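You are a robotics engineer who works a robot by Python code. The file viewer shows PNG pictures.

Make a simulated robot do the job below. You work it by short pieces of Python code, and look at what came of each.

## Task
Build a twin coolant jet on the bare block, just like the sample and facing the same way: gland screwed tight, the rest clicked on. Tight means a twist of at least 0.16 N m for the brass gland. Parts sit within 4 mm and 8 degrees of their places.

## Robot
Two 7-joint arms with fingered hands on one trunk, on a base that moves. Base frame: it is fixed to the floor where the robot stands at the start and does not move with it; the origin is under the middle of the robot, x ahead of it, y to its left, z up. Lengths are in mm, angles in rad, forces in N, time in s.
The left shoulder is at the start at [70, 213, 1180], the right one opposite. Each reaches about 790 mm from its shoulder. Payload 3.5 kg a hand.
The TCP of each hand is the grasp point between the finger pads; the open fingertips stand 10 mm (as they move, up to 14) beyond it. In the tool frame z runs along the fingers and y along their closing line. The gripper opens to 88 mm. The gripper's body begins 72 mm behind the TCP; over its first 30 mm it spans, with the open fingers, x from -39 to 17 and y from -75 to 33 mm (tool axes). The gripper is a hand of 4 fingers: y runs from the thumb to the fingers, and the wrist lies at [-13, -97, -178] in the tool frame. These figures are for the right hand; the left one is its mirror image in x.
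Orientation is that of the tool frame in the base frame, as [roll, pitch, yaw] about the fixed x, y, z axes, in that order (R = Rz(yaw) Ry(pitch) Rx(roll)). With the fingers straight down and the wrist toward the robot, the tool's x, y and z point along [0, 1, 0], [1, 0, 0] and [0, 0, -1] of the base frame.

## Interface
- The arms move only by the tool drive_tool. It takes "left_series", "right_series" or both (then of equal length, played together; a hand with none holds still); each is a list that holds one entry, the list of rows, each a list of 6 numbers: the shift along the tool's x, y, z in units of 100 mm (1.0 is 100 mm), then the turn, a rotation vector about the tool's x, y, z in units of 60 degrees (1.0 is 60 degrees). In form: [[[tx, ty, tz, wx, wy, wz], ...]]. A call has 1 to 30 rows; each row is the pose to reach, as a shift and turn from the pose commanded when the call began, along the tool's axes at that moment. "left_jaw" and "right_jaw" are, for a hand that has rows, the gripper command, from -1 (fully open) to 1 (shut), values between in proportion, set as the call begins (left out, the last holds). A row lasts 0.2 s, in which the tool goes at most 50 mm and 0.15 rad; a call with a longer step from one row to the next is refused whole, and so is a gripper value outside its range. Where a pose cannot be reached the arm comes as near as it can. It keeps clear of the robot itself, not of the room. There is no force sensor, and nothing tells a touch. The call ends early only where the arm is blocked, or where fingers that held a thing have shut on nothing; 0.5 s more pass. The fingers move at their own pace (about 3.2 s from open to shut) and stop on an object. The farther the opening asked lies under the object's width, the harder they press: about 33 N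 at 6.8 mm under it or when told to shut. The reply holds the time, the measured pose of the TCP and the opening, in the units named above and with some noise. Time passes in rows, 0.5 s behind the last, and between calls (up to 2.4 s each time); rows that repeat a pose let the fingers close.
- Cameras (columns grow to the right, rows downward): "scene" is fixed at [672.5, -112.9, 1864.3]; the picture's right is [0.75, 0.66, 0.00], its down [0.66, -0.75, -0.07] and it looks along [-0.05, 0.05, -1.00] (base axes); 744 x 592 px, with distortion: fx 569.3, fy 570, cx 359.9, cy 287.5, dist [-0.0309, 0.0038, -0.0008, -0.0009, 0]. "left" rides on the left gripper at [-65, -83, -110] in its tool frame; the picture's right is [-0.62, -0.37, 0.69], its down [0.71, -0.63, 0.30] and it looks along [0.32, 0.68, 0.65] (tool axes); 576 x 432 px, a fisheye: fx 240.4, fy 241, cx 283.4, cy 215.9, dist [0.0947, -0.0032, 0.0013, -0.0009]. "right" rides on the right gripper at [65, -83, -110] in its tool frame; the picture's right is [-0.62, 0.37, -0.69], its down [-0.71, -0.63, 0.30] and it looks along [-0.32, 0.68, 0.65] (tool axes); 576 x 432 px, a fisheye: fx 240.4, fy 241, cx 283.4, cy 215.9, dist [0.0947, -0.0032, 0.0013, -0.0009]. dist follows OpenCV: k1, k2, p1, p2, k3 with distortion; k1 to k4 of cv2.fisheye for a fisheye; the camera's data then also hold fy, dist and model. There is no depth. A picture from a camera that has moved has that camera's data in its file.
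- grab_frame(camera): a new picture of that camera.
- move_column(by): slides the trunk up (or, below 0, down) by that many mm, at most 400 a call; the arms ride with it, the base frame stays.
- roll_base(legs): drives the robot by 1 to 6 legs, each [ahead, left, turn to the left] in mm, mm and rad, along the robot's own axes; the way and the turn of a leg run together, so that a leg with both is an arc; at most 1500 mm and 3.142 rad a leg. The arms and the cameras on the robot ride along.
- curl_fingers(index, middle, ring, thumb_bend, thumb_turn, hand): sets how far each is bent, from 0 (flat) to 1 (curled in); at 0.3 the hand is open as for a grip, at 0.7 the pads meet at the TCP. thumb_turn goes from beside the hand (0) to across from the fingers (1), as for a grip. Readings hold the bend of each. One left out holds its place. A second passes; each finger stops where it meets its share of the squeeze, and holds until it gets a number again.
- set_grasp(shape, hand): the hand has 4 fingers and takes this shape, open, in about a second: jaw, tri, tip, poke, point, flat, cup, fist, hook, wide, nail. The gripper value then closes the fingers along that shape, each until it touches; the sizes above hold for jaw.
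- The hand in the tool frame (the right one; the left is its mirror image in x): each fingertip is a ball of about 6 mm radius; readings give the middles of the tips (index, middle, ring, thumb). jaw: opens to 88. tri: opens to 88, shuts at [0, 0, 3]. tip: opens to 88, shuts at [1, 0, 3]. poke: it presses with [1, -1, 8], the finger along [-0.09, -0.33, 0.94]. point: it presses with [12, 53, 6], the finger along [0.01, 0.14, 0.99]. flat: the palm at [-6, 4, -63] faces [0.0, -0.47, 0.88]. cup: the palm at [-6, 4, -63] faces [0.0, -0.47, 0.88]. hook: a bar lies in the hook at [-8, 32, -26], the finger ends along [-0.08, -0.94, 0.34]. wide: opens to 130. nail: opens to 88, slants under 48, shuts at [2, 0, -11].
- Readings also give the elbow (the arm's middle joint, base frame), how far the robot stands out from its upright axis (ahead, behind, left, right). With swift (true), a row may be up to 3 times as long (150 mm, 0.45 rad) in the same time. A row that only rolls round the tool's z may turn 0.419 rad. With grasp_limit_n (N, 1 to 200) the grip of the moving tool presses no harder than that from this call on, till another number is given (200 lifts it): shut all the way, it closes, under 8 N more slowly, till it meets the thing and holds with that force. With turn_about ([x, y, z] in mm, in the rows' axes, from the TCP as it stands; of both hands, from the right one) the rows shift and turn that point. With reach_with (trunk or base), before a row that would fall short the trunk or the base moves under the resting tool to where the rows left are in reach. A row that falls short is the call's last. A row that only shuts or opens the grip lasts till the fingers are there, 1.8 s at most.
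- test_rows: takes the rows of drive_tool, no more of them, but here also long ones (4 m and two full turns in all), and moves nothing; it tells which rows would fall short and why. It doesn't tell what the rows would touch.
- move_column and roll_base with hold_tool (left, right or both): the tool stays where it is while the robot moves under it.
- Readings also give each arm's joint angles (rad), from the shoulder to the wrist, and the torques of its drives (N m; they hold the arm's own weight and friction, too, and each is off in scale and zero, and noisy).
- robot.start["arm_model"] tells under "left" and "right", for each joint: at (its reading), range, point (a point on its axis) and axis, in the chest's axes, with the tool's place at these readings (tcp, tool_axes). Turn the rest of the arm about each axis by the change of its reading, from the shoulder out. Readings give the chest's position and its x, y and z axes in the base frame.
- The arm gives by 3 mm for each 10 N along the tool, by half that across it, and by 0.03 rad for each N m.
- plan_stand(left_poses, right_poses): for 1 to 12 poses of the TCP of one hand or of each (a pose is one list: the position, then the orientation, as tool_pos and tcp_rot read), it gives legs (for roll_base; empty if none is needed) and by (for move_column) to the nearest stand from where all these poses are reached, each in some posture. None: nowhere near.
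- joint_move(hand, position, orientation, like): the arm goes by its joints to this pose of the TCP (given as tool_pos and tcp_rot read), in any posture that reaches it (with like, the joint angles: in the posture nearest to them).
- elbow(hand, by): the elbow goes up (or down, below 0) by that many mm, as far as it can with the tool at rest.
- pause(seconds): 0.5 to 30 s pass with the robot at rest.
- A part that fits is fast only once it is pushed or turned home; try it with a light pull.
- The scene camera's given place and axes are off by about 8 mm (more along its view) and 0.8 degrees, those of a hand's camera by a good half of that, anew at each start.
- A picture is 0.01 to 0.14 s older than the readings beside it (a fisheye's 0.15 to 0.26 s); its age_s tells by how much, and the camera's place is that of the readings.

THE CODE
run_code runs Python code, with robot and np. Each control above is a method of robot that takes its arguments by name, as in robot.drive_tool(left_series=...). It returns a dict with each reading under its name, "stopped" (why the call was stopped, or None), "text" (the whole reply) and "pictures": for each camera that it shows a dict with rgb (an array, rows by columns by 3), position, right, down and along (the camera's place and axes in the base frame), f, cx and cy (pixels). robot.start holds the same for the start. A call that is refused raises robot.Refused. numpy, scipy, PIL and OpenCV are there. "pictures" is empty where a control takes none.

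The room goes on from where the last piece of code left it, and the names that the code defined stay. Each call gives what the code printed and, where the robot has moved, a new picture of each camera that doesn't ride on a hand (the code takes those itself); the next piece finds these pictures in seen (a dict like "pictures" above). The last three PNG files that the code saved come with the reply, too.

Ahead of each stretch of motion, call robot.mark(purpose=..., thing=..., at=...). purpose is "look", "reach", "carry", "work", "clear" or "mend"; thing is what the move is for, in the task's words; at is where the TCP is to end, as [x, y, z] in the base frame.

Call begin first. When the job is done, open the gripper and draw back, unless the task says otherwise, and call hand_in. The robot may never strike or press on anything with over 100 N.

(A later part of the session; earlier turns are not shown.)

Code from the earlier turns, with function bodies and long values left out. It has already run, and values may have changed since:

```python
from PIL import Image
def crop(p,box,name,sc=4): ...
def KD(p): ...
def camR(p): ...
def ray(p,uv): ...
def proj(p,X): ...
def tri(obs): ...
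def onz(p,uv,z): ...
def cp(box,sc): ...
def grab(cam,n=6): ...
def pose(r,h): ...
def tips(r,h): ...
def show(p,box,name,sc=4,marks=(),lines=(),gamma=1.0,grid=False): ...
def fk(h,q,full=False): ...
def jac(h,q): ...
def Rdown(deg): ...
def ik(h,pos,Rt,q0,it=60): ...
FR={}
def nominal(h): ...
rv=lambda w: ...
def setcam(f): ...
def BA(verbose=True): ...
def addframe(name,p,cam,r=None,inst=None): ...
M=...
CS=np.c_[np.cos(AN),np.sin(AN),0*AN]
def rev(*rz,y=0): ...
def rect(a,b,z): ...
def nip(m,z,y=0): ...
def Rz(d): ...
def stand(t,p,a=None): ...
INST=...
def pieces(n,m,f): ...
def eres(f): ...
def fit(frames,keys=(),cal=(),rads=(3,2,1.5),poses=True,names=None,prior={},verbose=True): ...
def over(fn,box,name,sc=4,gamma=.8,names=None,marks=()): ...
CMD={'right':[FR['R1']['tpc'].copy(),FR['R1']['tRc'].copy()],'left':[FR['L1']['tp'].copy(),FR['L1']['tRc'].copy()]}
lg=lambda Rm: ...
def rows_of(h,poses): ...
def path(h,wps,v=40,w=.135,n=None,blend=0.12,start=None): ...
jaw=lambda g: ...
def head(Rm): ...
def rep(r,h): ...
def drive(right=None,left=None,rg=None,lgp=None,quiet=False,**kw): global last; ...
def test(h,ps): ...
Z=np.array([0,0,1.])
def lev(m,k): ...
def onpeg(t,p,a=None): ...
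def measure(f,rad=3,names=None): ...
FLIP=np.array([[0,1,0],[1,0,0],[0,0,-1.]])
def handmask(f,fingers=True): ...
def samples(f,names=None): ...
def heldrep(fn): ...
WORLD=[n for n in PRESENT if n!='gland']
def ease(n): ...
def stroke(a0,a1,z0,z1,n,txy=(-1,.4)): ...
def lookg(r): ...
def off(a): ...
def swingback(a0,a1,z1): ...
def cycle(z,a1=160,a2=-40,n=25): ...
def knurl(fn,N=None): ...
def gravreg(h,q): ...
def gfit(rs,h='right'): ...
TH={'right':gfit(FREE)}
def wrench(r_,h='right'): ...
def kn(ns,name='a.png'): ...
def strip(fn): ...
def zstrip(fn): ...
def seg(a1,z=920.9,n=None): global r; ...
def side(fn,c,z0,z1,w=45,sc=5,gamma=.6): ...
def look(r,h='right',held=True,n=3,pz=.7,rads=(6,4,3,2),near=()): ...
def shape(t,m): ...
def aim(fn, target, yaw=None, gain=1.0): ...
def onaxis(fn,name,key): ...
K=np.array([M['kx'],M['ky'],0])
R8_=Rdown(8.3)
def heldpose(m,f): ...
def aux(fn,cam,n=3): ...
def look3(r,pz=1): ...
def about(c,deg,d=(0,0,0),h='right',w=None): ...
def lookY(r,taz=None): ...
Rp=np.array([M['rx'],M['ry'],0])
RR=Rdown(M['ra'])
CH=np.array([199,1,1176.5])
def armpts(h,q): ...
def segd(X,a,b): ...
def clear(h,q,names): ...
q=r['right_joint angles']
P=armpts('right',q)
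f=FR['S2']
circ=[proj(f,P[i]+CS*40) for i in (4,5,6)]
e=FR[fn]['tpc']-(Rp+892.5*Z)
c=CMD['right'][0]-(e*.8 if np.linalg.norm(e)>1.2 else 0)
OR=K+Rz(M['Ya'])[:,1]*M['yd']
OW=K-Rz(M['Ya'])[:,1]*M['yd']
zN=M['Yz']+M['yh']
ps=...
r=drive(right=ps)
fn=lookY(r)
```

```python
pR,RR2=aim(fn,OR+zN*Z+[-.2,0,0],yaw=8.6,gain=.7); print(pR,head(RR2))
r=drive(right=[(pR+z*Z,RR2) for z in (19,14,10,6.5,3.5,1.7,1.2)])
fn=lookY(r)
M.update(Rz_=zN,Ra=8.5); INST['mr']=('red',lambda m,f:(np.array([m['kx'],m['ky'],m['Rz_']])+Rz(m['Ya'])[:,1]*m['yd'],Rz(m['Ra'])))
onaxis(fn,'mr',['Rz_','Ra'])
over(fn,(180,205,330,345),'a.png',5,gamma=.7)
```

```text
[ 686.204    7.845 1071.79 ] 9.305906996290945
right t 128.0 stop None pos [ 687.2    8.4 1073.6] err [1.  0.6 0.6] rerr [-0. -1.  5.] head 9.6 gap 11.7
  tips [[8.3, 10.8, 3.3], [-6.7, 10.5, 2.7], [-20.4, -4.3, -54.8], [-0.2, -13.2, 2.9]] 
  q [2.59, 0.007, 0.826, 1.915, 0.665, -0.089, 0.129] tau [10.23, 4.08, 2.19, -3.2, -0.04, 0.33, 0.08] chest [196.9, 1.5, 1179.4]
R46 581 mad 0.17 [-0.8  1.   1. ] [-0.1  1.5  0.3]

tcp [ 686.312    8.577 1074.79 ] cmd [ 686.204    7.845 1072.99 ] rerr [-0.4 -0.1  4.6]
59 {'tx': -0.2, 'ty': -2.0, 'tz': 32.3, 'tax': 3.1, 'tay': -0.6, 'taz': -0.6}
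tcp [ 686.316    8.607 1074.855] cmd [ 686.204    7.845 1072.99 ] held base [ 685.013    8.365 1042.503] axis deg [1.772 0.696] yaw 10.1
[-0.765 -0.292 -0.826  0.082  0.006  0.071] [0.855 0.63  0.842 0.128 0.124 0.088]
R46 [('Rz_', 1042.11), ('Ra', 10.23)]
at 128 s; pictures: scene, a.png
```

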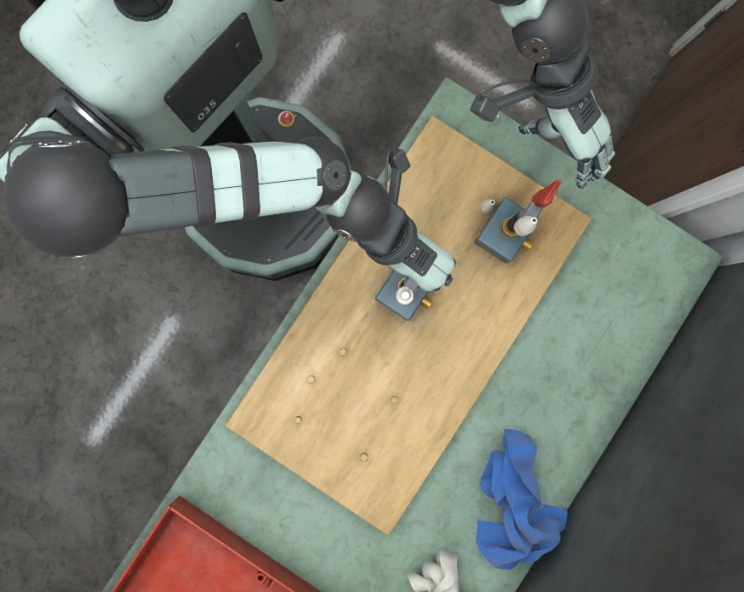

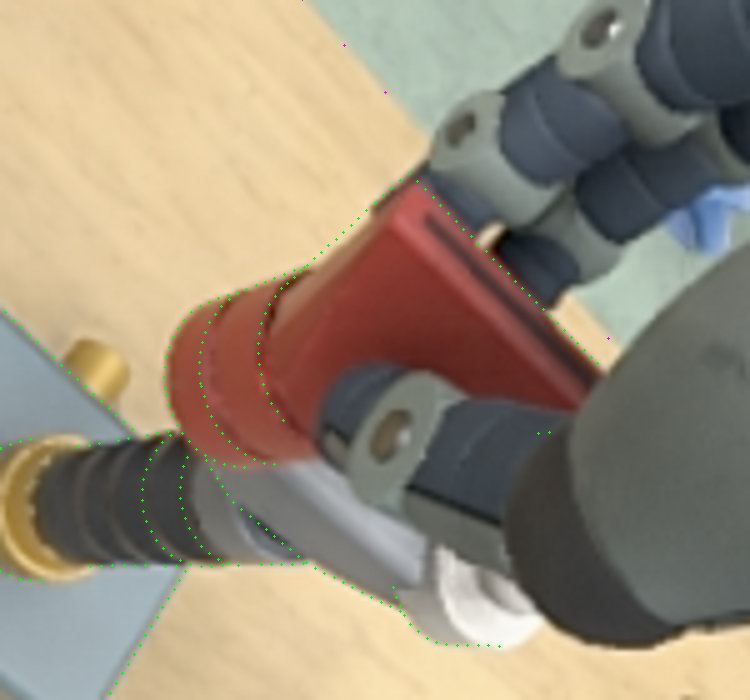

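```python
robot.mark(purpose='work',thing='red fan nozzle',at=[687,8,1072])
pR,RR2=about(OR,-1.5,np.array([0,-.4,0]))
r=drive(right=[(pR+z*Z,RR2) for z in (-1.5,-4,-6.5,-8.3,-9)])
fn=lookY(r); onaxis(fn,'mr',['Rz_','Ra']); fa=fn
if abs(M['Ra']-8.5)<4:
    r=drive(right=[(pR+z*Z,RR2) for z in (-5,-1.5,.5,1.4,1.6)])
    fn=lookY(r); onaxis(fn,'mr',['Rz_','Ra'])
Image.fromarray(np.hstack([show(FR[n],(195,220,335,345),None,4,gamma=.7) for n in (fa,fn)])).save('a.png')
```

```text
right t 129.2 stop None pos [ 686.3    8.6 1070.4] err [0.1 1.1 6.4] rerr [ -1. -10.  -1.] head 7.7 gap 12.7
  tips [[8.3, 10.8, 3.3], [-7.7, 10.4, 1.6], [-20.4, -4.3, -54.8], [0.3, -11.5, 2.2]] 
  q [2.583, -0.016, 0.827, 1.909, 0.684, -0.079, 0.168] tau [4.63, 1.19, 1.71, -0.49, -0.45, -0.88, 0.09] chest [195.9, -0.2, 1179.4]
R47 617 mad 0.24 [0.5 0.3 0.6] [-1.1 -0.4  1.6]

tcp [ 687.146    8.652 1070.826] cmd [ 686.211    7.461 1063.99 ] rerr [ -1.4 -11.3   0.8]
54 {'tx': 2.2, 'ty': -6.7, 'tz': 32.9, 'tax': 14.5, 'tay': 4.4, 'taz': -5.2}
tcp [ 687.206    8.72  1070.884] cmd [ 686.211    7.461 1063.99 ] held base [ 681.318   10.164 1037.807] axis deg [13.154 -1.991] yaw 13.7
[ -0.058   2.223 -13.105  -0.125   0.081  -0.127] [0.861 0.628 0.846 0.128 0.124 0.089]
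R47 [('Rz_', 1041.6), ('Ra', 8.55)]
right t 130.5 stop None pos [ 685.4    6.5 1072.5] err [-0.8 -1.  -2.1] rerr [-6.  0.  1.] head 7.9 gap 12.4
  tips [[7.2, 10.8, 4.2], [-8.4, 11.0, 2.9], [-20.4, -4.3, -54.8], [0.3, -11.5, 2.2]] 
  q [2.597, -0.009, 0.831, 1.916, 0.686, -0.096, 0.164] tau [11.46, 4.78, 3.08, -3.54, 0.1, 0.38, 0.15] chest [198.5, 1.7, 1179.6]
R48 602 mad 0.22 [0.9 1.6 0.5] [-0.3  0.1  0.7]

tcp [ 686.782    8.23  1072.481] cmd [ 686.211    7.461 1074.59 ] rerr [-6.1 -0.1  2.1]
55 {'tx': 2.6, 'ty': -5.6, 'tz': 35.4, 'tax': 14.0, 'tay': 9.1, 'taz': -9.6}
tcp [ 686.791    8.218 1072.5  ] cmd [ 686.211    7.461 1074.59 ] held base [ 681.622   10.066 1037.024] axis deg [14.366 -5.775] yaw 18.8
[-3.498 -0.577  3.375  0.032 -0.083 -0.057] [0.855 0.625 0.842 0.129 0.124 0.088]
R48 [('Rz_', 1041.49), ('Ra', 8.34)]
at 131 s; pictures: scene, a.png
```

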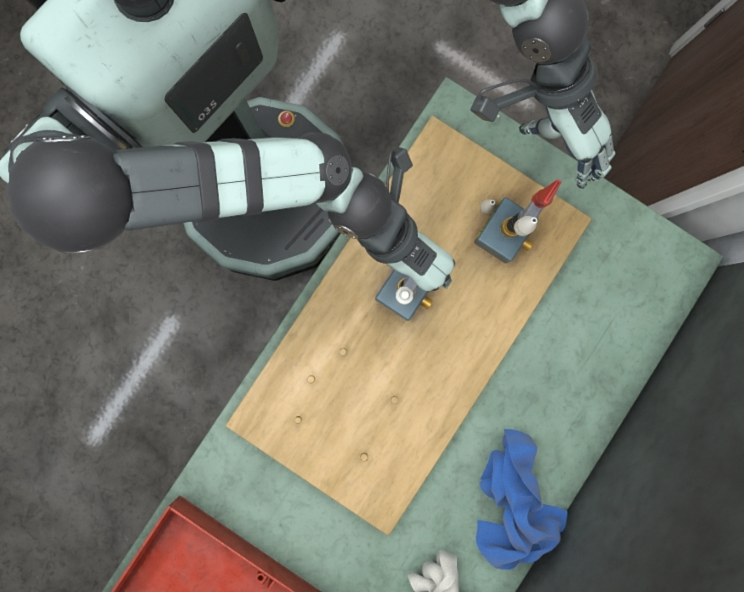

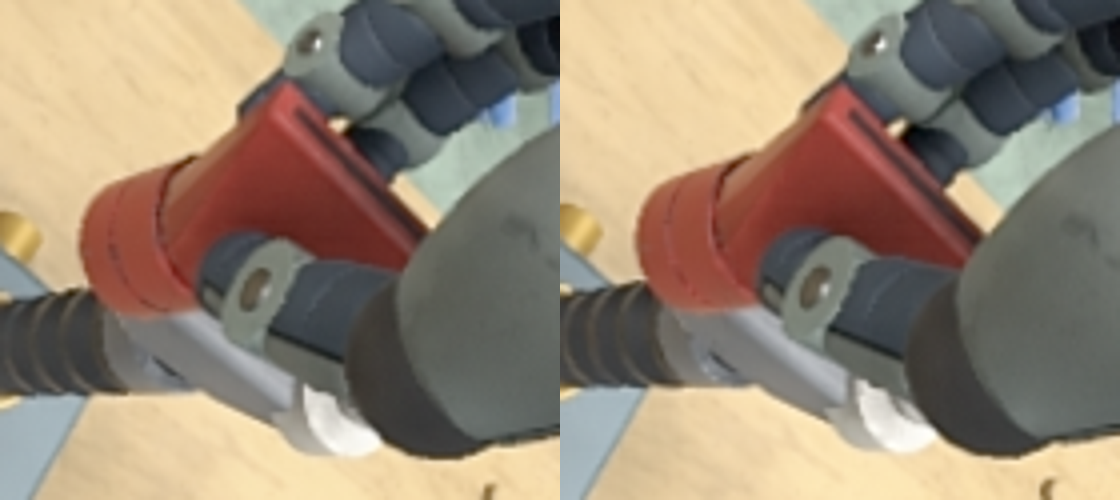

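```python
r=drive(right=[(pR+[1.1*s_,.2*s_,1.6+1.5*s_],RR2) for s_ in (.6,.95,1)])
fn=look(r,held=False); print(*wrench(r)); onaxis(fn,'mr',['Rz_','Ra'])
FR[fn]['inst']=WORLD+['mr']; over(fn,(130,205,335,350),'a.png',5,gamma=.7)
```

```text
right t 131.2 stop None pos [ 686.     7.1 1074.7] err [-1.3 -0.6 -1.4] rerr [-7.  4.  1.] head 7.9 gap 12.3
  tips [[7.2, 10.8, 4.2], [-8.4, 11.0, 2.9], [-20.4, -4.3, -54.8], [0.3, -11.5, 2.2]] 
  q [2.597, -0.009, 0.831, 1.913, 0.684, -0.099, 0.162] tau [12.28, 5.0, 3.14, -3.84, 0.1, 0.58, 0.19] chest [198.8, 1.6, 1179.6]
R49 598 mad 0.20 [-0.1  1.4 -0.2] [-0.4  1.1  1.5]

tcp [ 686.782    8.153 1073.039] cmd [ 687.311    7.661 1076.09 ] rerr [-7.6  3.3  2.4]
[-3.482 -0.551  4.633  0.058 -0.129 -0.076] [0.855 0.625 0.84  0.129 0.124 0.088]
R49 [('Rz_', 1041.49), ('Ra', 7.9)]
at 131 s; pictures: scene, a.png
```

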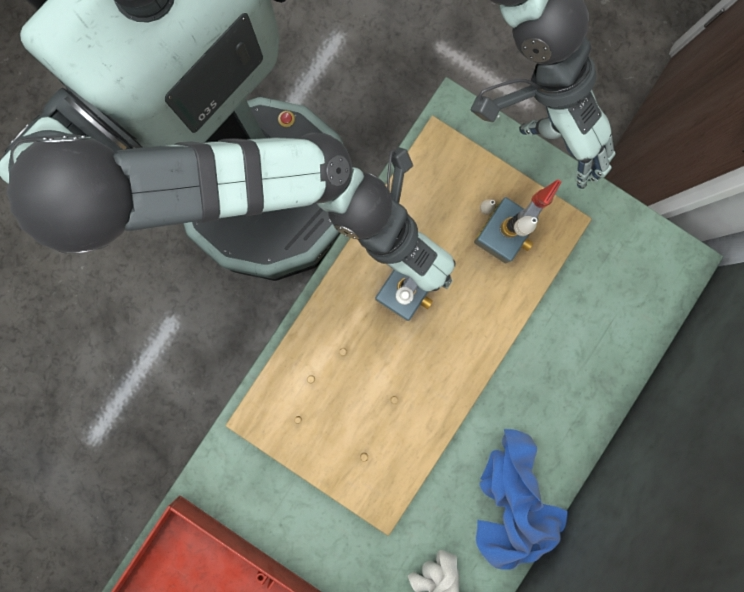

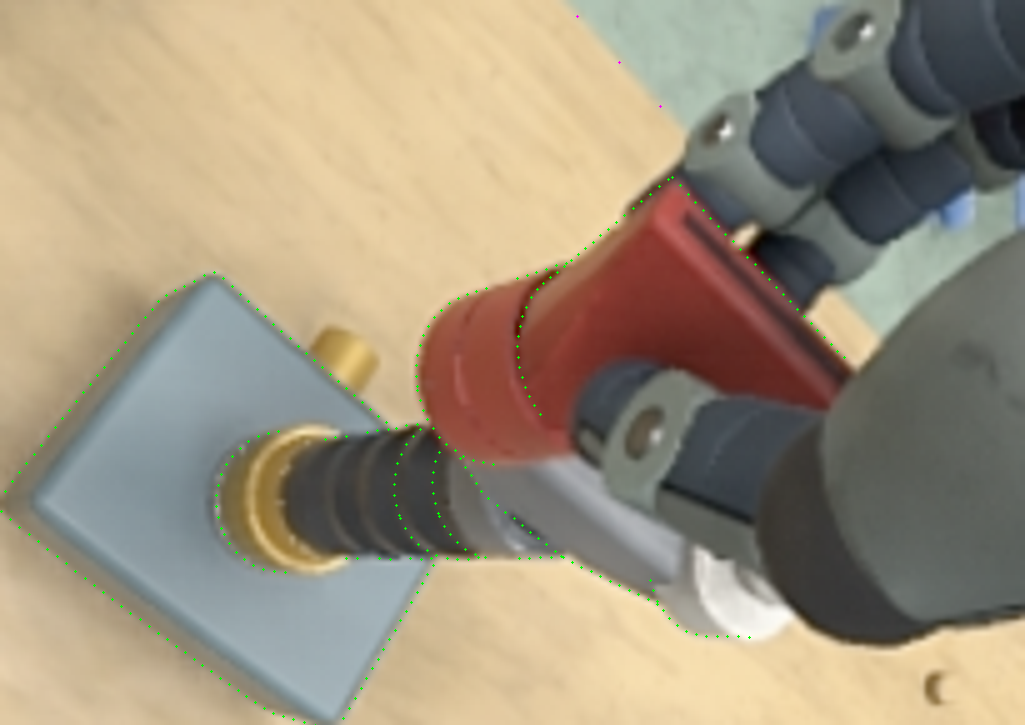

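```python
WORLD.append('mr'); M['Ra']=8.3
robot.mark(purpose='clear',thing='red fan nozzle',at=[620,-235,1085])
ps=[(pR-.5*Z,RR2)]*3+[(pR+z*Z,RR2) for z in (7,25,45)]
ps+=path('right',[([670,-50,1128],Rdown(20)),([620,-235,1085],Rdown(55))],v=34,start=ps[-1])
test('right',ps)
r=drive(right=ps,rg=60)
fn=look(r,held=False); RP=fn
over(fn,(60,20,460,320),'a.png',2.8)
def Rleft(hd,tilt=20):
    R_=Rdown(hd); return R_@rv([0,np.radians(tilt),0])
RW=Rleft(-93.7); print(RW)
W=np.array([M['wx'],M['wy'],0]); CMD['left']=[FR['L3']['tpc'].copy(),FR['L3']['tRc'].copy()]; print(CMD['left'][0],r['left_tool_pos'])
for hd in (-40,-25):
    test('left',[([640,200,1130],Rleft(-30,8)),([660,192,1000],RW),(W+888*Z,RW),([660,192,1000],RW),([640,100,1140],Rleft(-65)),(OW+1140*Z,Rleft(hd)),(OW+1060*Z,Rleft(hd))])
```

```text
every row is in reach
right fingertips at the last pose, as now bent (base frame): [[620.0, -222.0, 1082.0], [632.0, -231.0, 1083.0], [634.0, -250.0, 1141.0], [612.0, -245.0, 1084.0]]
right t 135.2 stop None pos [ 618.3 -236.2 1086. ] err [-1.7 -1.2  1. ] rerr [-1. -3.  5.] head 55.3 gap 61.4
  tips [[7.1, 34.8, 3.4], [-7.2, 36.4, 3.1], [-21.3, -6.1, -45.9], [0.3, -37.1, 3.2]] 
  q [2.838, 1.072, 0.529, 2.11, 0.724, -0.497, -1.398] tau [7.01, -7.32, 5.28, -2.23, -0.86, 0.18, 0.15] chest [196.5, -1.3, 1180.0]
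R50 386 mad 0.14 [-1.1 -0.8 -0.5] [-0.  -1.5 -0.3]

tcp [ 617.776 -237.219 1085.292] cmd [ 620. -235. 1085.] rerr [-0.5 -3.9  4.3]
[[ 0.938 -0.065  0.341]
 [-0.061 -0.998 -0.022]
 [ 0.342  0.    -0.94 ]]
[ 715.191  210.859 1150.797] [715.4, 210.9, 1151.1]
every row is in reach
left fingertips at the last pose, as now bent (base frame): [[728.0, -75.0, 1057.0], [737.0, -65.0, 1061.0], [745.0, -56.0, 1069.0], [655.0, -8.0, 1060.0]]
every row is in reach
left fingertips at the last pose, as now bent (base frame): [[735.0, -65.0, 1057.0], [742.0, -53.0, 1061.0], [747.0, -42.0, 1069.0], [648.0, -19.0, 1060.0]]
at 135 s; pictures: scene, a.png
```

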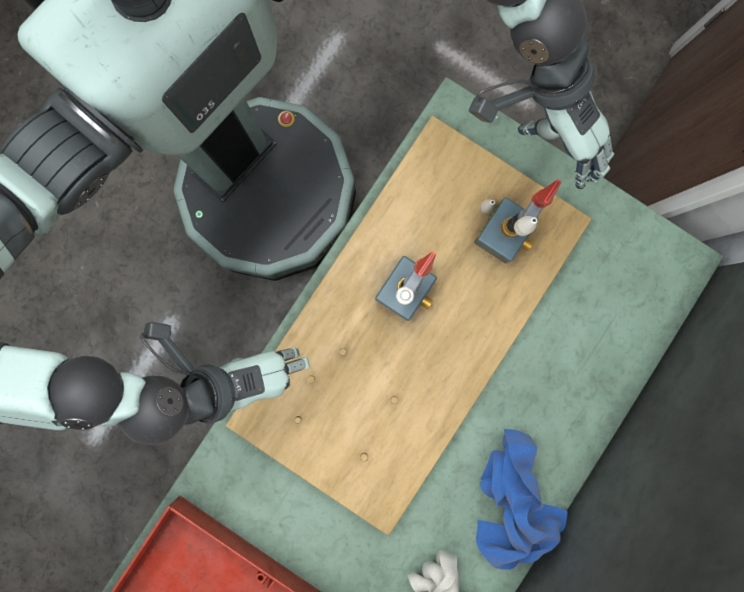

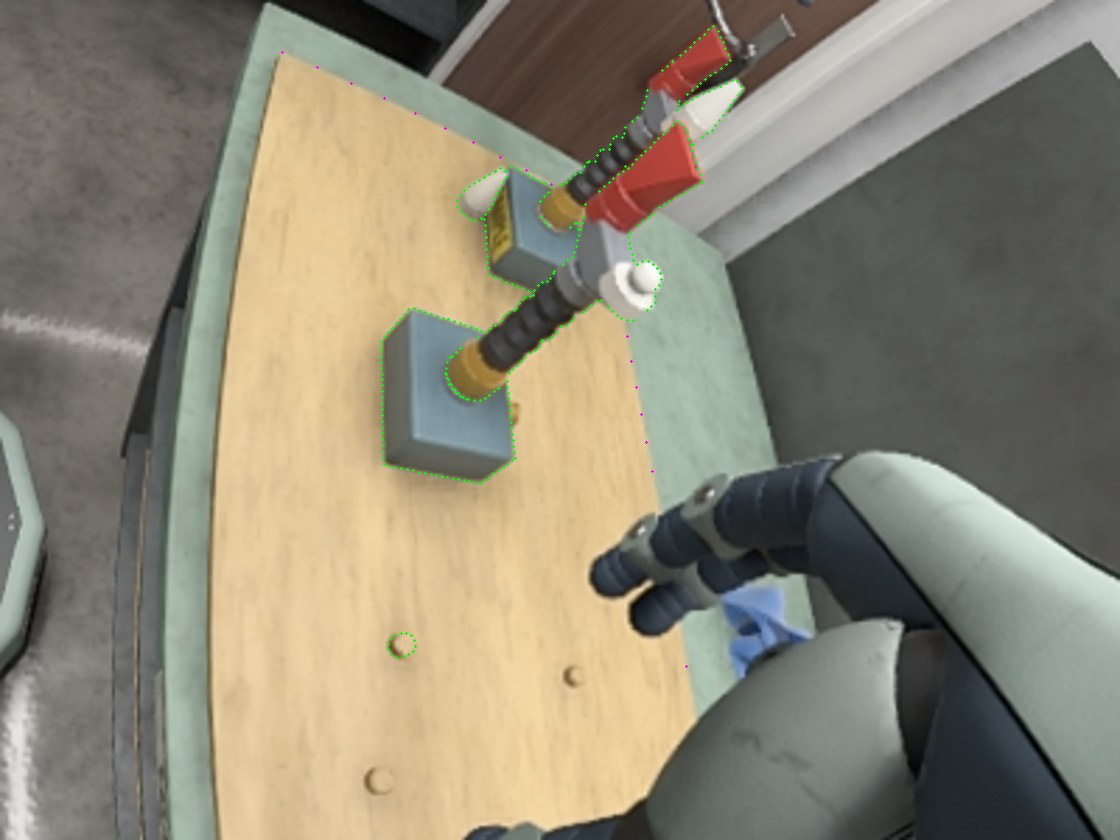

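```python
GW=W+885*Z-3*RW[:,2]
robot.mark(purpose='reach',thing='white round nozzle',at=[702,189,888])
r=robot.set_grasp(shape='tri',hand='left'); rep(r,'left'); last=r
fa=look(r,'left',held=False)
ps=path('left',[([645,207,1130],Rleft(-35,8)),(GW-130*RW[:,2],Rleft(-88,19)),(GW-52*RW[:,2],RW)],v=30,blend=.1)+[(GW-50*RW[:,2],RW)]
test('left',ps)
r=drive(left=ps,lgp=32,grasp_limit_n=12)
fn=look(r,'left',held=False,near=['white'],n=5)
f=FR[fn]; over(fn,(0,0,576,432),'a.png',2,marks=proj(f,f['tpc']+f['tips']@f['tRc'].T))
```

```text
left t 136.1 stop None pos [ 715.3  211.1 1151.2] err [0.1 0.2 0.4] rerr [-1. -2.  1.] head 0.1 gap 86.2
  tips [[-7.3, 48.7, 2.1], [6.7, 50.3, 3.4], [21.1, -5.8, -43.8], [-0.5, -50.2, 2.0]] 
  q [2.847, 0.41, 0.433, 1.908, 0.616, -0.304, -0.264] tau [9.32, -2.32, 2.77, -5.08, -0.37, 0.33, 0.02] chest [196.4, -1.2, 1180.0]
L51 397 mad 0.19 [-0.1 -0.5 -0.6] [1.2 0.5 0.4]

tcp [ 715.235  209.87  1150.91 ] cmd [ 715.191  210.859 1150.797] rerr [ 1.4 -0.   0.6]
every row is in reach
left fingertips at the last pose, as now bent (base frame): [[674.0, 142.0, 931.0], [688.0, 140.0, 935.0], [689.0, 196.0, 983.0], [687.0, 240.0, 935.0]]
left t 140.6 stop None pos [684.3 188.4 935.2] err [-0.7 -2.2  0.4] rerr [-1.  5.  3.] head -93.5 gap 32.3
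  tips [[-7.4, 21.6, 2.7], [7.0, 22.5, 3.3], [20.8, -5.2, -46.0], [-1.0, -23.6, 2.0]] 
  q [2.231, 0.813, 0.459, 1.897, 0.134, -0.37, -2.169] tau [11.74, -3.07, 4.78, -1.69, -0.93, -0.09, 0.07] chest [196.7, 1.0, 1179.3]
L52 469 mad 0.24 [-1.2  0.9 -1.8] [-0.3 -0.3  0.2]

tcp [683.073 189.98  933.972] cmd [685.044 190.568 934.804] rerr [-1.   4.3  4.2]
at 141 s; pictures: scene, a.png
```

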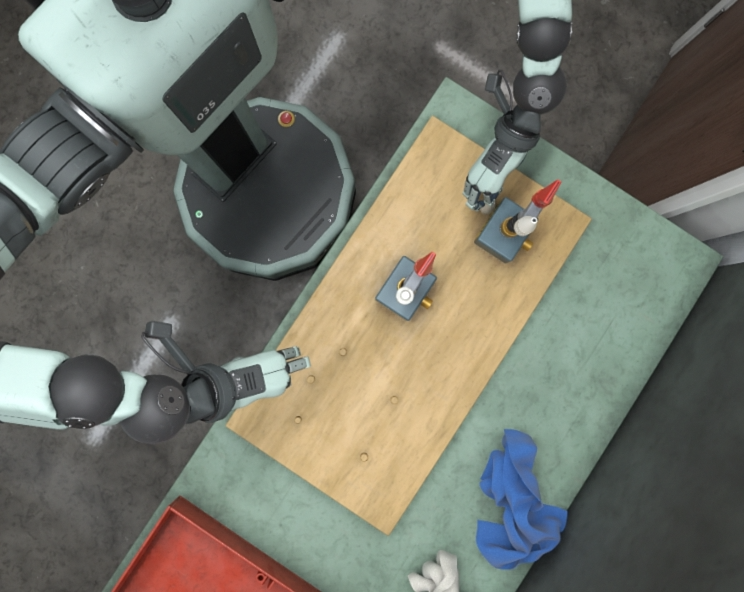

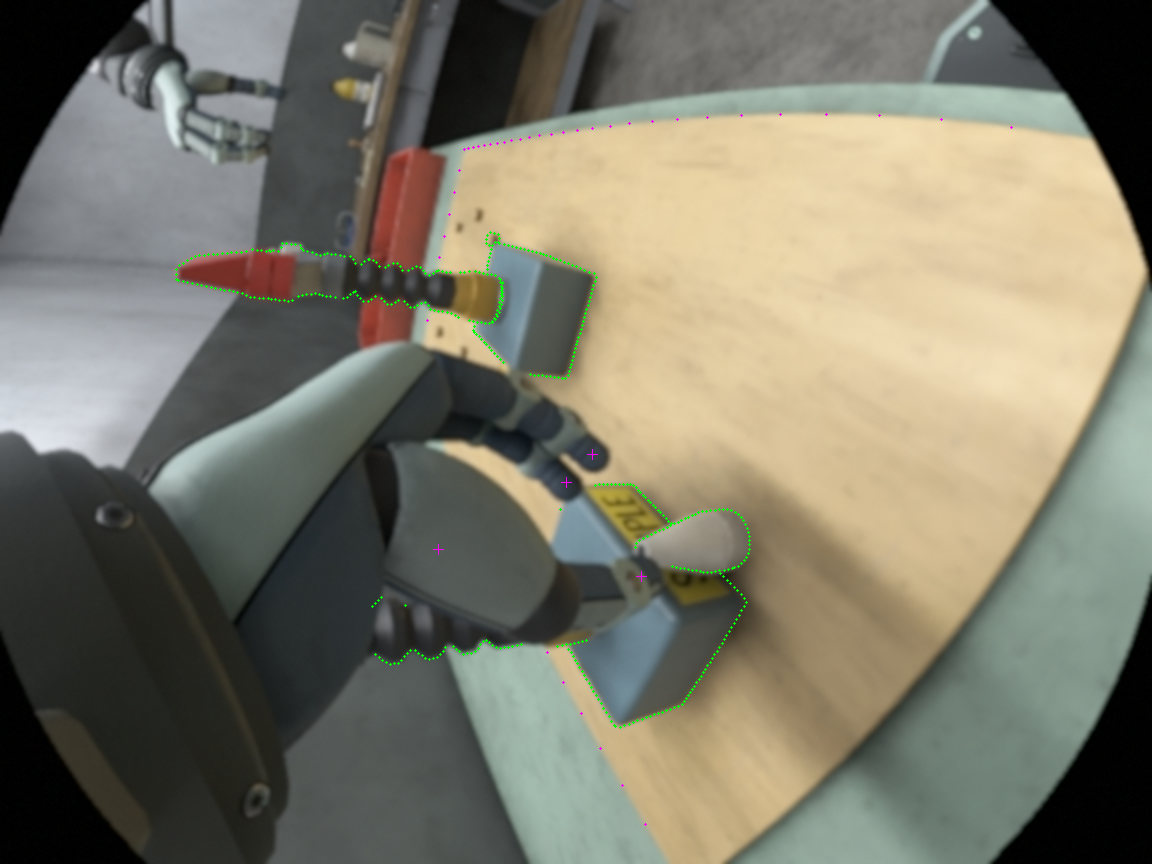

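```python
FR[fn]['sp']=.9; FR[fn]['sr']=.002
fit(['L0','L3','L51',fn,'LxR35','LxR36'],[],('left',),rads=(2,1.5),names=['sblock','sw','sr','sY','board','white','sg'])
fit([fn],names=WORLD); f=FR[fn]; print(f['tpc'],CMD['left'][0])
rx_=aux(fn,'right'); fit([rx_],names=[n for n in WORLD if n not in('white',)])
T=f['tpc']+f['tips']@f['tRc'].T; uv=proj(FR[rx_],T).mean(0).astype(int)
a=over(rx_,(uv[0]-35,uv[1]-30,uv[0]+35,uv[1]+40),None,8,marks=proj(FR[rx_],T)); b=over(fn,(265,200,385,312),None,5,marks=proj(f,T))
Image.fromarray(np.hstack([a,b])).save('a.png')
SC=np.array([M['sx'],M['sy'],0]); uvw=lambda X:(X-SC)@Rz(M['sa'])
for y in (22,19,13):
    print(y,uvw(GW+np.array([[-7.3,y-1,3.3],[7.3,y-1,3.3],[0,-y-1,2]])@RW.T).round(1).tolist())
print(uvw(W))
```

```text
L0 229 mad 0.24 [ 0.4 -0.1  0.4] [-0.3  0.2  0.2]
L3 250 mad 0.14 [-0.3  0.2  0. ] [0.3 0.5 0.2]
L51 253 mad 0.13 [-0.1 -0.3 -0.8] [1.1 1.3 0. ]
L52 180 mad 0.17 [-1.2  1.3 -1.3] [-1.3  0.5 -1.1]
LxR35 259 mad 0.13 [0.3 0.5 0.2] [-0.   0.2  0. ]
LxR36 258 mad 0.14 [0.4 0.3 0.2] [ 0.3  0.  -0.2]
left [5.453 3.808 0.523 0.005 0.005 0.001] [0.3 0.4 0.3]

L52 475 mad 0.25 [-1.2  1.2 -1.4] [-0.4  0.1 -0.8]

[683.092 190.319 934.325] [685.044 190.568 934.804]
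RxL52 355 mad 0.13 [-0.9  0.1 -0.8] [-0.1 -1.1 -0.6]

22 [[-59.1, 2.2, 882.2], [-45.7, -0.7, 887.2], [-43.6, 43.9, 885.9]]
19 [[-58.5, 5.1, 882.2], [-45.1, 2.3, 887.2], [-44.3, 41.0, 885.9]]
13 [[-57.2, 11.0, 882.2], [-43.8, 8.1, 887.2], [-45.5, 35.1, 885.9]]
[-48.108  21.329   0.   ]
at 141 s; pictures: a.png
```

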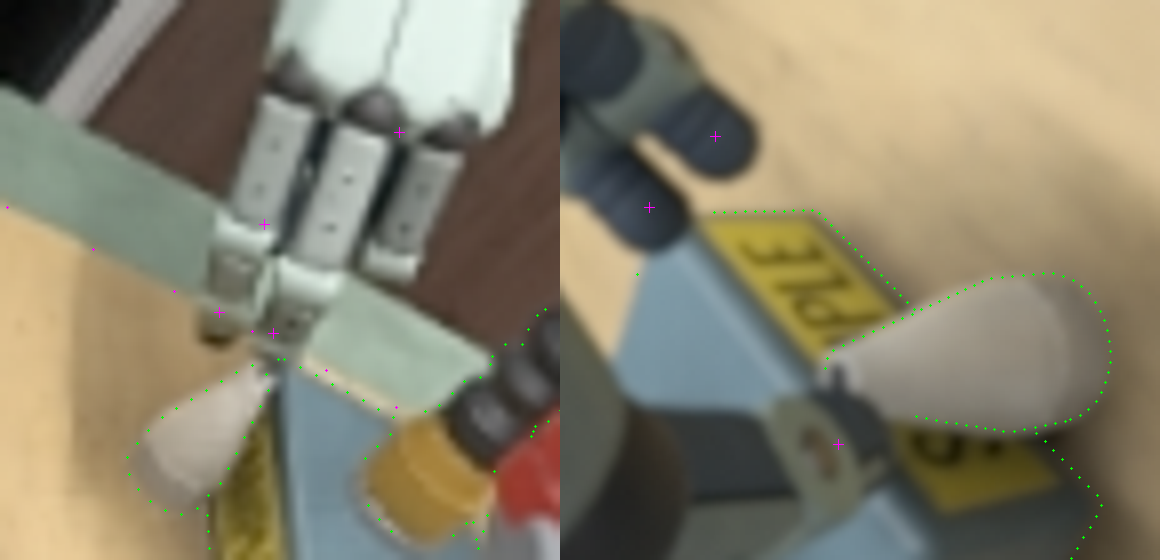

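```python
c=GW+[.7,.2,-.2]
r=drive(left=[(c-d*RW[:,2],RW) for d in (43,30,17,8,3,.5,0)],lgp=29)
fn=look(r,'left',held=False,near=['white'],n=5); f=FR[fn]; print(f['tpc']-GW, uvw(f['tpc']+f['tips']@f['tRc'].T).round(1))
over(fn,(220,180,400,340),'a.png',5,marks=proj(f,f['tpc']+f['tips']@f['tRc'].T))
```

```text
left t 142.2 stop None pos [701.5 188.4 888. ] err [-1.3 -1.3  0.4] rerr [-1.  7.  3.] head -93.5 gap 30.2
  tips [[-6.8, 20.5, 2.8], [6.7, 21.8, 3.8], [20.8, -5.2, -46.0], [-0.3, -21.0, 2.3]] 
  q [2.056, 0.754, 0.475, 1.772, 0.042, -0.358, -2.199] tau [12.17, -2.75, 4.82, -1.83, -1.1, -0.07, -0.01] chest [196.9, 0.9, 1179.3]
L53 403 mad 0.28 [-0.9  2.6  0.6] [ 0.2 -1.4  1.6]

tcp [700.346 191.227 889.309] cmd [702.81  189.665 887.619] rerr [-0.8  4.6  4.2]
[-1.764  1.762  1.49 ] [[-60.1   4.6 884.4]
 [-47.6   0.6 888. ]
 [-45.6  27.9 939.6]
 [-45.8  44.  887. ]]
at 142 s; pictures: scene, a.png
```

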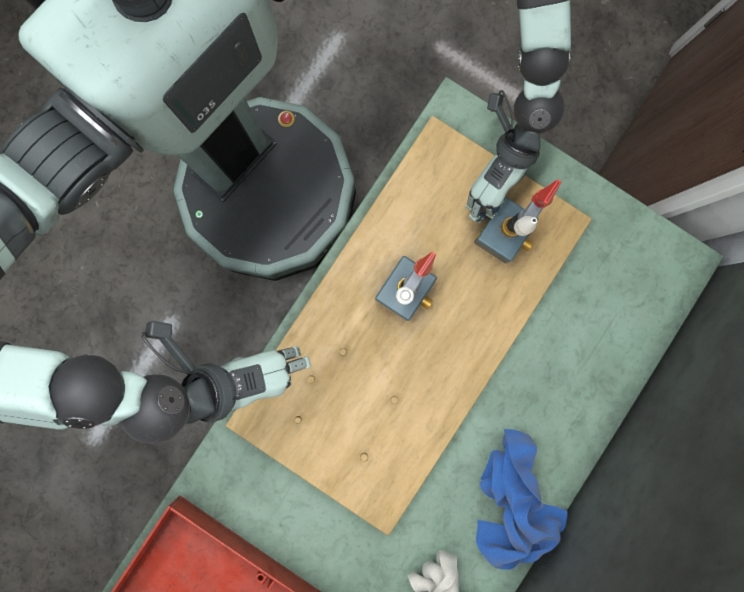

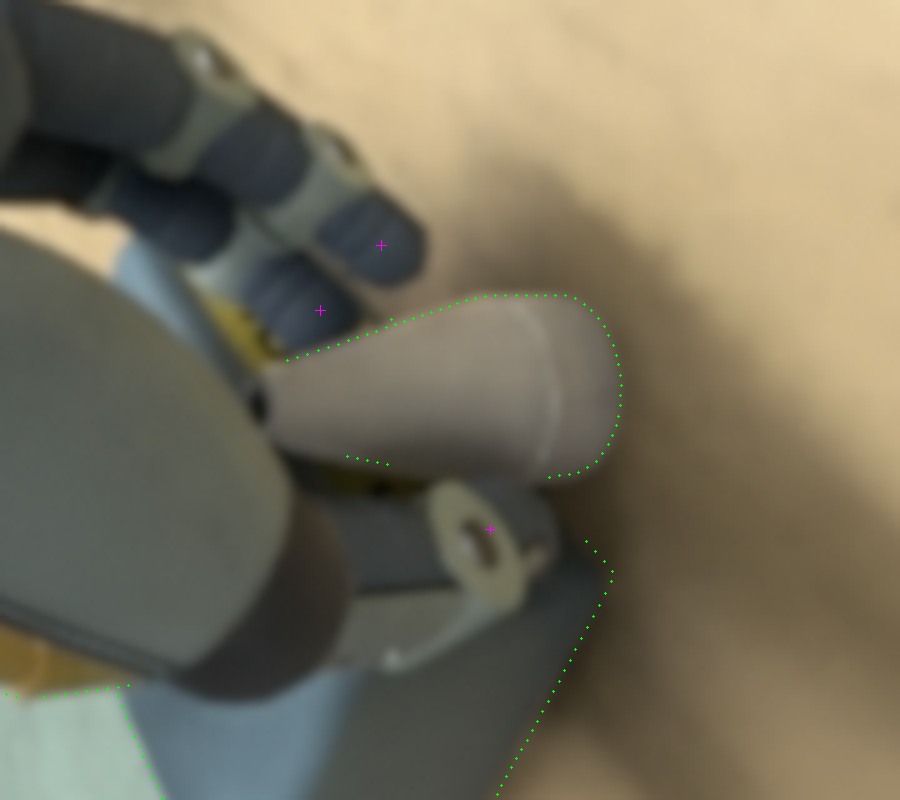

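```python
c=c+[1.3,-.7,-1.2]
r=drive(left=[(c,RW)]*7,lgp=0,grasp_limit_n=12)
fn=look(r,'left',held=False,near=['white'],n=5); f=FR[fn]; print(f['tpc']-GW, uvw(f['tpc']+f['tips']@f['tRc'].T).round(1))
over(fn,(220,180,400,340),'a.png',4,marks=proj(f,f['tpc']+f['tips']@f['tRc'].T))
```

```text
left t 144.1 stop None pos [702.5 188.2 886.2] err [-1.6 -0.8 -0.2] rerr [-1.  7.  3.] head -93.5 gap 12.9
  tips [[-7.4, 11.9, 3.7], [6.9, 10.8, 2.2], [20.9, -6.0, -50.5], [0.2, -15.1, 2.5]] 
  q [2.053, 0.75, 0.476, 1.766, 0.04, -0.36, -2.197] tau [11.78, -2.5, 4.41, -1.45, -0.89, -0.19, 0.02] chest [196.8, 0.9, 1179.4]
L54 404 mad 0.25 [-1.9  1.6  0.8] [ 0.2 -1.6  2.9]

tcp [700.931 190.238 888.21 ] cmd [704.11  188.965 886.419] rerr [0.1 4.3 6.4]
[-1.179  0.774  0.39 ] [[-58.2  12.  882.2]
 [-45.3  10.4 888.5]
 [-46.4  27.8 942.8]
 [-46.1  37.1 885.9]]
at 144 s; pictures: scene, a.png
```

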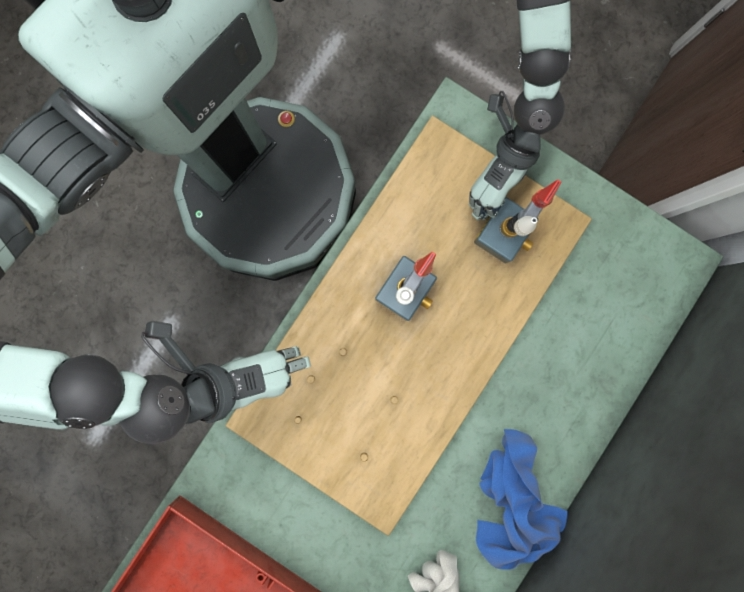

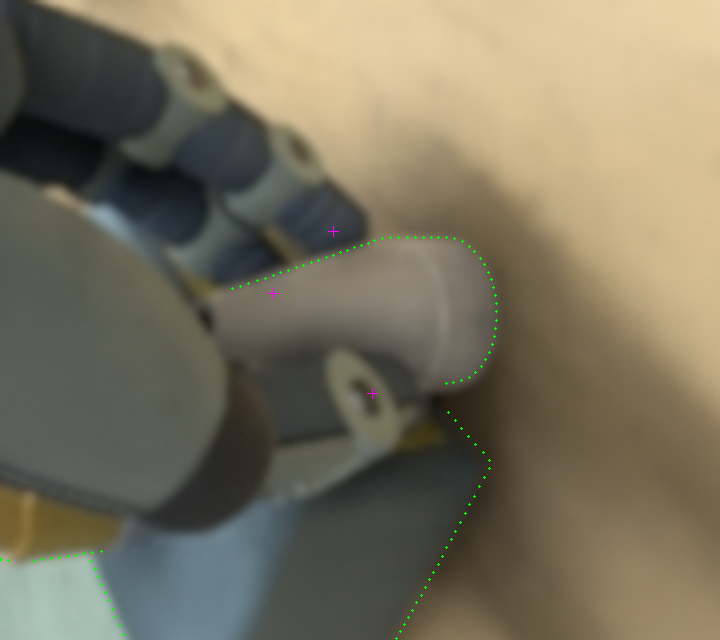

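```python
robot.mark(purpose='carry',thing='white round nozzle',at=[694,-40,1069])
r=drive(left=[(c+d,RW) for d in ([0,0,2],[-.3,0,6],[-.7,0,12],[-3,0,19],[-7,0,27],[-10,0,33],[-10.5,0,34])])
WORLD.remove('white')
TILT=rv([0,np.radians(-20),0])
def heldpose(m,f):
    g=FR[f.get('via',f['name'])]; Q=g['tRc']@TILT; return g['tpc']+Q@[m['tx'],m['ty'],m['tz']], Q@rv(np.radians([m['tax'],m['tay'],0]))@FLIP
INST['held']=('white',heldpose); M.update(tx=2,ty=.5,tz=27,tax=0,tay=0); HK=['tx','ty','tz','tax','tay']
def lookW(r):
    fn=look(r,'left',pz=1,n=5); rx_=aux(fn,'right',4); fit([rx_],names=['board','block','mg','mh','mY','peg3'],verbose=False); return fn,rx_
fn,rx_=lookW(r)
def pair(fn,rx_,w=35):
    f=FR[fn]; uv=proj(FR[rx_],f['tpc']-10*Z).astype(int)
    a=over(rx_,(uv[0]-w,uv[1]-w,uv[0]+w,uv[1]+w),None,280/w); b=over(fn,(245,195,385,335),None,4)
    Image.fromarray(np.hstack([a,b])).save('a.png')
pair(fn,rx_)
```

```text
left t 145.9 stop None pos [693.2 187.7 921.1] err [-0.4 -1.3  0.7] rerr [-1.  7.  3.] head -93.5 gap 12.2
  tips [[-8.0, 12.1, 3.3], [8.1, 9.5, 2.8], [20.2, -2.9, -54.8], [0.4, -13.8, 2.5]] 
  q [2.176, 0.778, 0.456, 1.847, 0.089, -0.374, -2.168] tau [12.2, -2.62, 4.6, -2.2, -0.96, -0.23, 0.0] chest [196.9, 1.0, 1179.3]
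L55 403 mad 0.24 [-1.3  1.1 -0.3] [-0.7 -1.5 -0.4]

L55 35 mad 0.29 [-1.3  1.1 -0.3] [-0.7 -1.5 -0.4]
tx 2.6±0.8, ty -0.2±0.6, tz 27.0±0.9, tax 1.4±2.6, tay 1.4±3.6
tcp [691.927 189.067 921.198] cmd [693.61  188.965 920.419] held base [694.458 189.055 894.197] axis deg [-1.23  -1.285] yaw -93.5
tcp [691.927 189.067 921.198] cmd [693.61  188.965 920.419] rerr [-1.2  4.6  3.2]
at 146 s; pictures: scene, a.png
```

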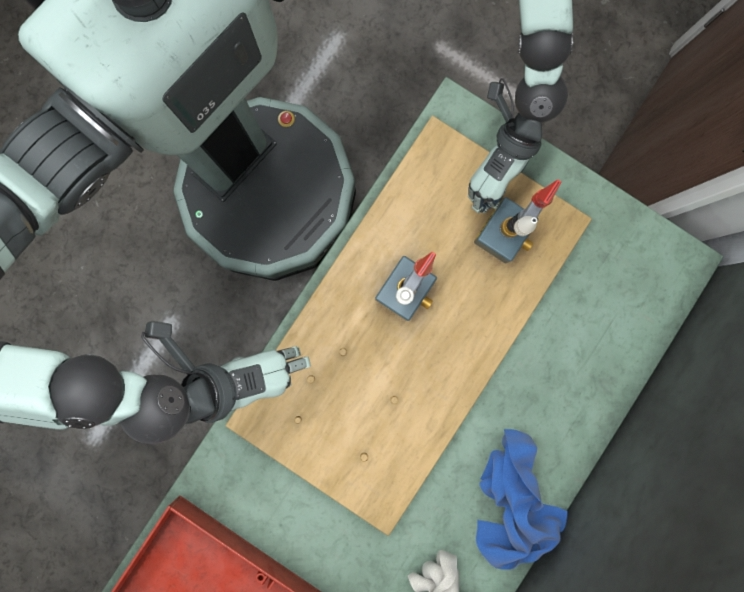

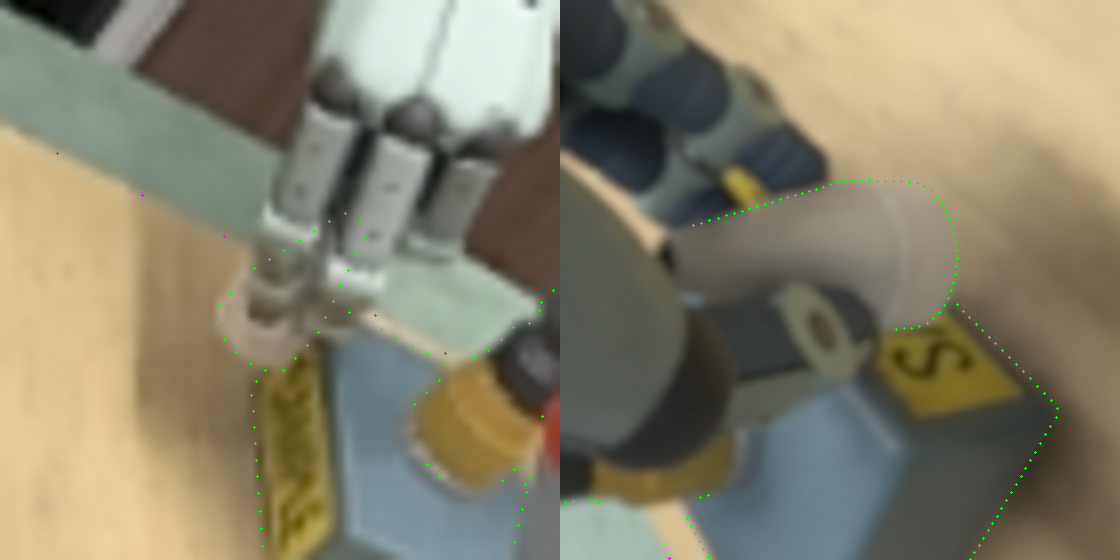

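```python
RP_=Rleft(-35); tgt=OW-Rdown(-35)@[2.6,0,0]
ps=path('left',[([662,180,1010],Rleft(-85)),([640,80,1135],Rleft(-58)),(tgt+[-12,-4,1140],Rleft(-37)),(tgt+1094*Z,RP_)],v=30,blend=.07)+[(tgt+1092.5*Z,RP_)]
Xf=np.vstack(pieces('mr',M,None)+pieces('sr',M,None)+pieces('sw',M,None)); print(len(ps),min(np.linalg.norm(Xf-(p-27*Z),axis=1).min() for p,_ in ps))
test('left',ps)
r=drive(left=ps)
fn,rx_=lookW(r); pair(fn,rx_,45)
```

```text
17 30.462552678539875
every row is in reach
left fingertips at the last pose, as now bent (base frame): [[697.0, -55.0, 1088.0], [704.0, -41.0, 1093.0], [689.0, -40.0, 1152.0], [680.0, -33.0, 1091.0]]
left t 150.4 stop None pos [ 691.4  -41.9 1093.6] err [-1.4  0.1  1.1] rerr [-1.  5. -5.] head -35.3 gap 12.1
  tips [[-8.0, 12.1, 3.3], [6.6, 10.9, 3.5], [20.2, -2.9, -54.8], [0.5, -13.7, 2.5]] 
  q [2.588, -0.099, 0.911, 1.787, 0.717, -0.127, -0.396] tau [10.53, 5.39, 1.87, -4.64, -0.02, 0.3, -0.01] chest [197.2, -2.0, 1180.0]
L56 530 mad 0.15 [-1.5  0.1 -0.2] [ 2.  -2.4  0.9]

L56 45 mad 0.11 [-1.5  0.1 -0.2] [ 2.  -2.4  0.9]
tx 0.6±0.6, ty -1.5±0.5, tz 26.6±0.7, tax 3.2±2.1, tay -1.6±2.7
tcp [ 690.912  -42.17  1093.575] cmd [ 692.841  -41.997 1092.5  ] held base [ 689.913  -40.808 1066.945] axis deg [ 3.713 -0.592] yaw -35.3
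tcp [ 690.912  -42.17  1093.575] cmd [ 692.841  -41.997 1092.5  ] rerr [ 1.2  2.5 -3.7]
at 150 s; pictures: scene, a.png
```

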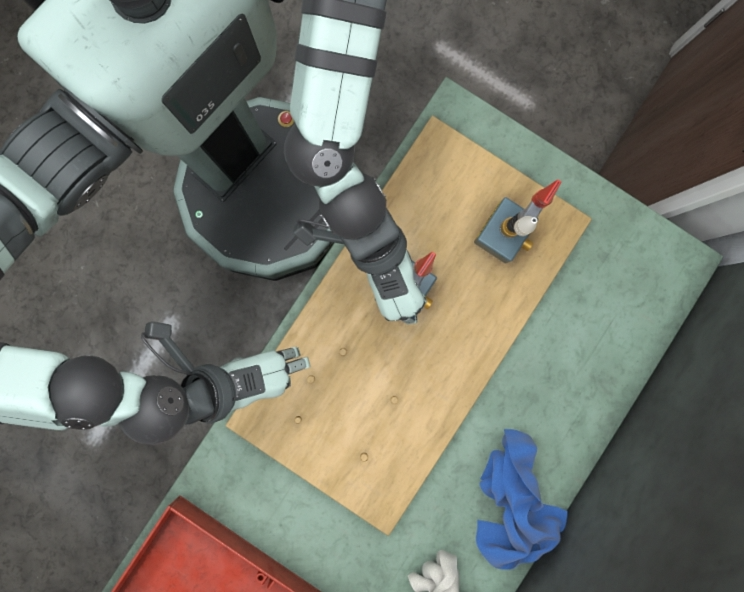

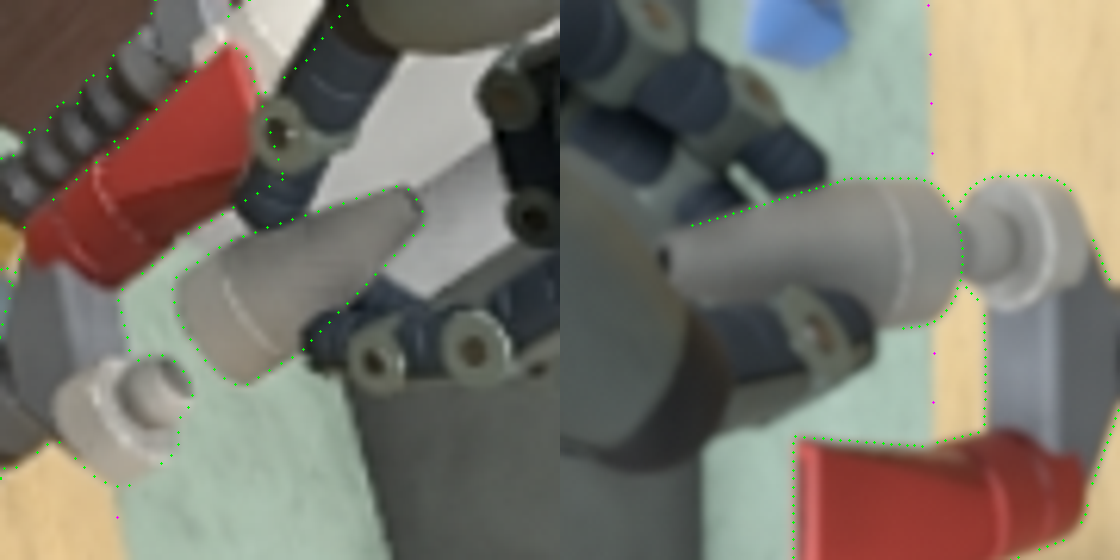

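```python
fit([fn,rx_],HK,poses=False,names=['held'],rads=(2,1.5,1.2),prior=dict(tz=2)); heldrep(fn)
FL=[FR[n]['r'] for n in ('L0','L1','L3','L51','L52','L53','L55','L56')]; TH['left']=gfit(FL,'left')
pW,RW2=aim(fn,OW+zN*Z+[-.3,0,0],gain=.9); print(pW)
r=drive(left=[(CMD['left'][0]*.3+(pW+20*Z)*.7,RW2)]+[(pW+z*Z,RW2) for z in (17,13,9.5,6.5,3.5,2,1.6)])
fn,rx_=lookW(r); fit([fn,rx_],HK,poses=False,names=['held'],rads=(2,1.5,1.2),prior=dict(tz=2)); heldrep(fn); print(OW,*wrench(r,'left')); pair(fn,rx_,45)
```

```text
L56 46 mad 0.08 [-1.5  0.1 -0.2] [ 2.  -2.4  0.9]
RxL56 45 mad 0.19 [ 0.1 -1.1  0. ] [-0.7 -0.5 -0.5]
tx 0.6±0.3, ty -1.4±0.2, tz 26.6±0.2, tax 3.1±0.5, tay -1.7±0.8
tcp [ 690.912  -42.17  1093.575] cmd [ 692.841  -41.997 1092.5  ] held base [ 690.017  -40.82  1066.967] axis deg [ 3.683 -0.503] yaw -35.3
gfit [ 0.72  1.08  1.49  0.33  0.41  0.53 -0.18  0.09 -0.03  0.41  0.48 -0.62 -1.02 -0.54 -0.31 -0.57] [0.287 0.332 0.108 0.167 0.06  0.063 0.028]
[ 695.316  -40.834 1067.071]
left t 152.3 stop None pos [ 693.7  -41.6 1070.6] err [-1.6 -0.8  1.9] rerr [ 2.  5. -3.] head -35.2 gap 12.5
  tips [[-8.0, 12.1, 3.3], [6.6, 10.9, 3.5], [20.2, -2.9, -54.8], [0.0, -14.2, 2.0]] 
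  q [2.559, -0.127, 0.888, 1.848, 0.712, 0.012, -0.342] tau [9.71, 5.47, 1.78, -4.37, -0.04, 0.43, 0.05] chest [197.2, -2.0, 1180.0]
L57 532 mad 0.22 [-0.7 -0.1  0.3] [ 0.3 -1.9 -0.1]

L57 54 mad 0.22 [-0.7 -0.1  0.3] [ 0.3 -1.9 -0.1]
tx 0.1±0.7, ty -1.6±0.6, tz 27.2±0.8, tax -0.4±2.1, tay 3.6±2.8
tcp [ 693.148  -41.511 1071.175] cmd [ 695.316  -40.834 1068.671] held base [ 693.418  -40.607 1043.934] axis deg [-5.503 -2.48 ] yaw -35.3
tcp [ 693.148  -41.511 1071.175] cmd [ 695.316  -40.834 1068.671] rerr [ 4.2  3.1 -4.4]
L57 53 mad 0.28 [-0.7 -0.1  0.3] [ 0.3 -1.9 -0.1]
RxL57 37 mad 0.41 [ 0.2 -1.1 -0. ] [-0.7 -0.4 -0.5]
tx 0.9±0.3, ty -0.9±0.3, tz 28.9±0.3, tax 2.0±0.7, tay 1.1±1.1
tcp [ 693.148  -41.511 1071.175] cmd [ 695.316  -40.834 1068.671] held base [ 694.486  -40.386 1042.293] axis deg [-2.098 -1.848] yaw -35.2
[694.332 -39.868   0.   ] [ 0.806 -0.373 -1.235 -0.069  0.021 -0.041] [0.894 0.663 0.831 0.127 0.122 0.107]
at 152 s; pictures: scene, a.png
```

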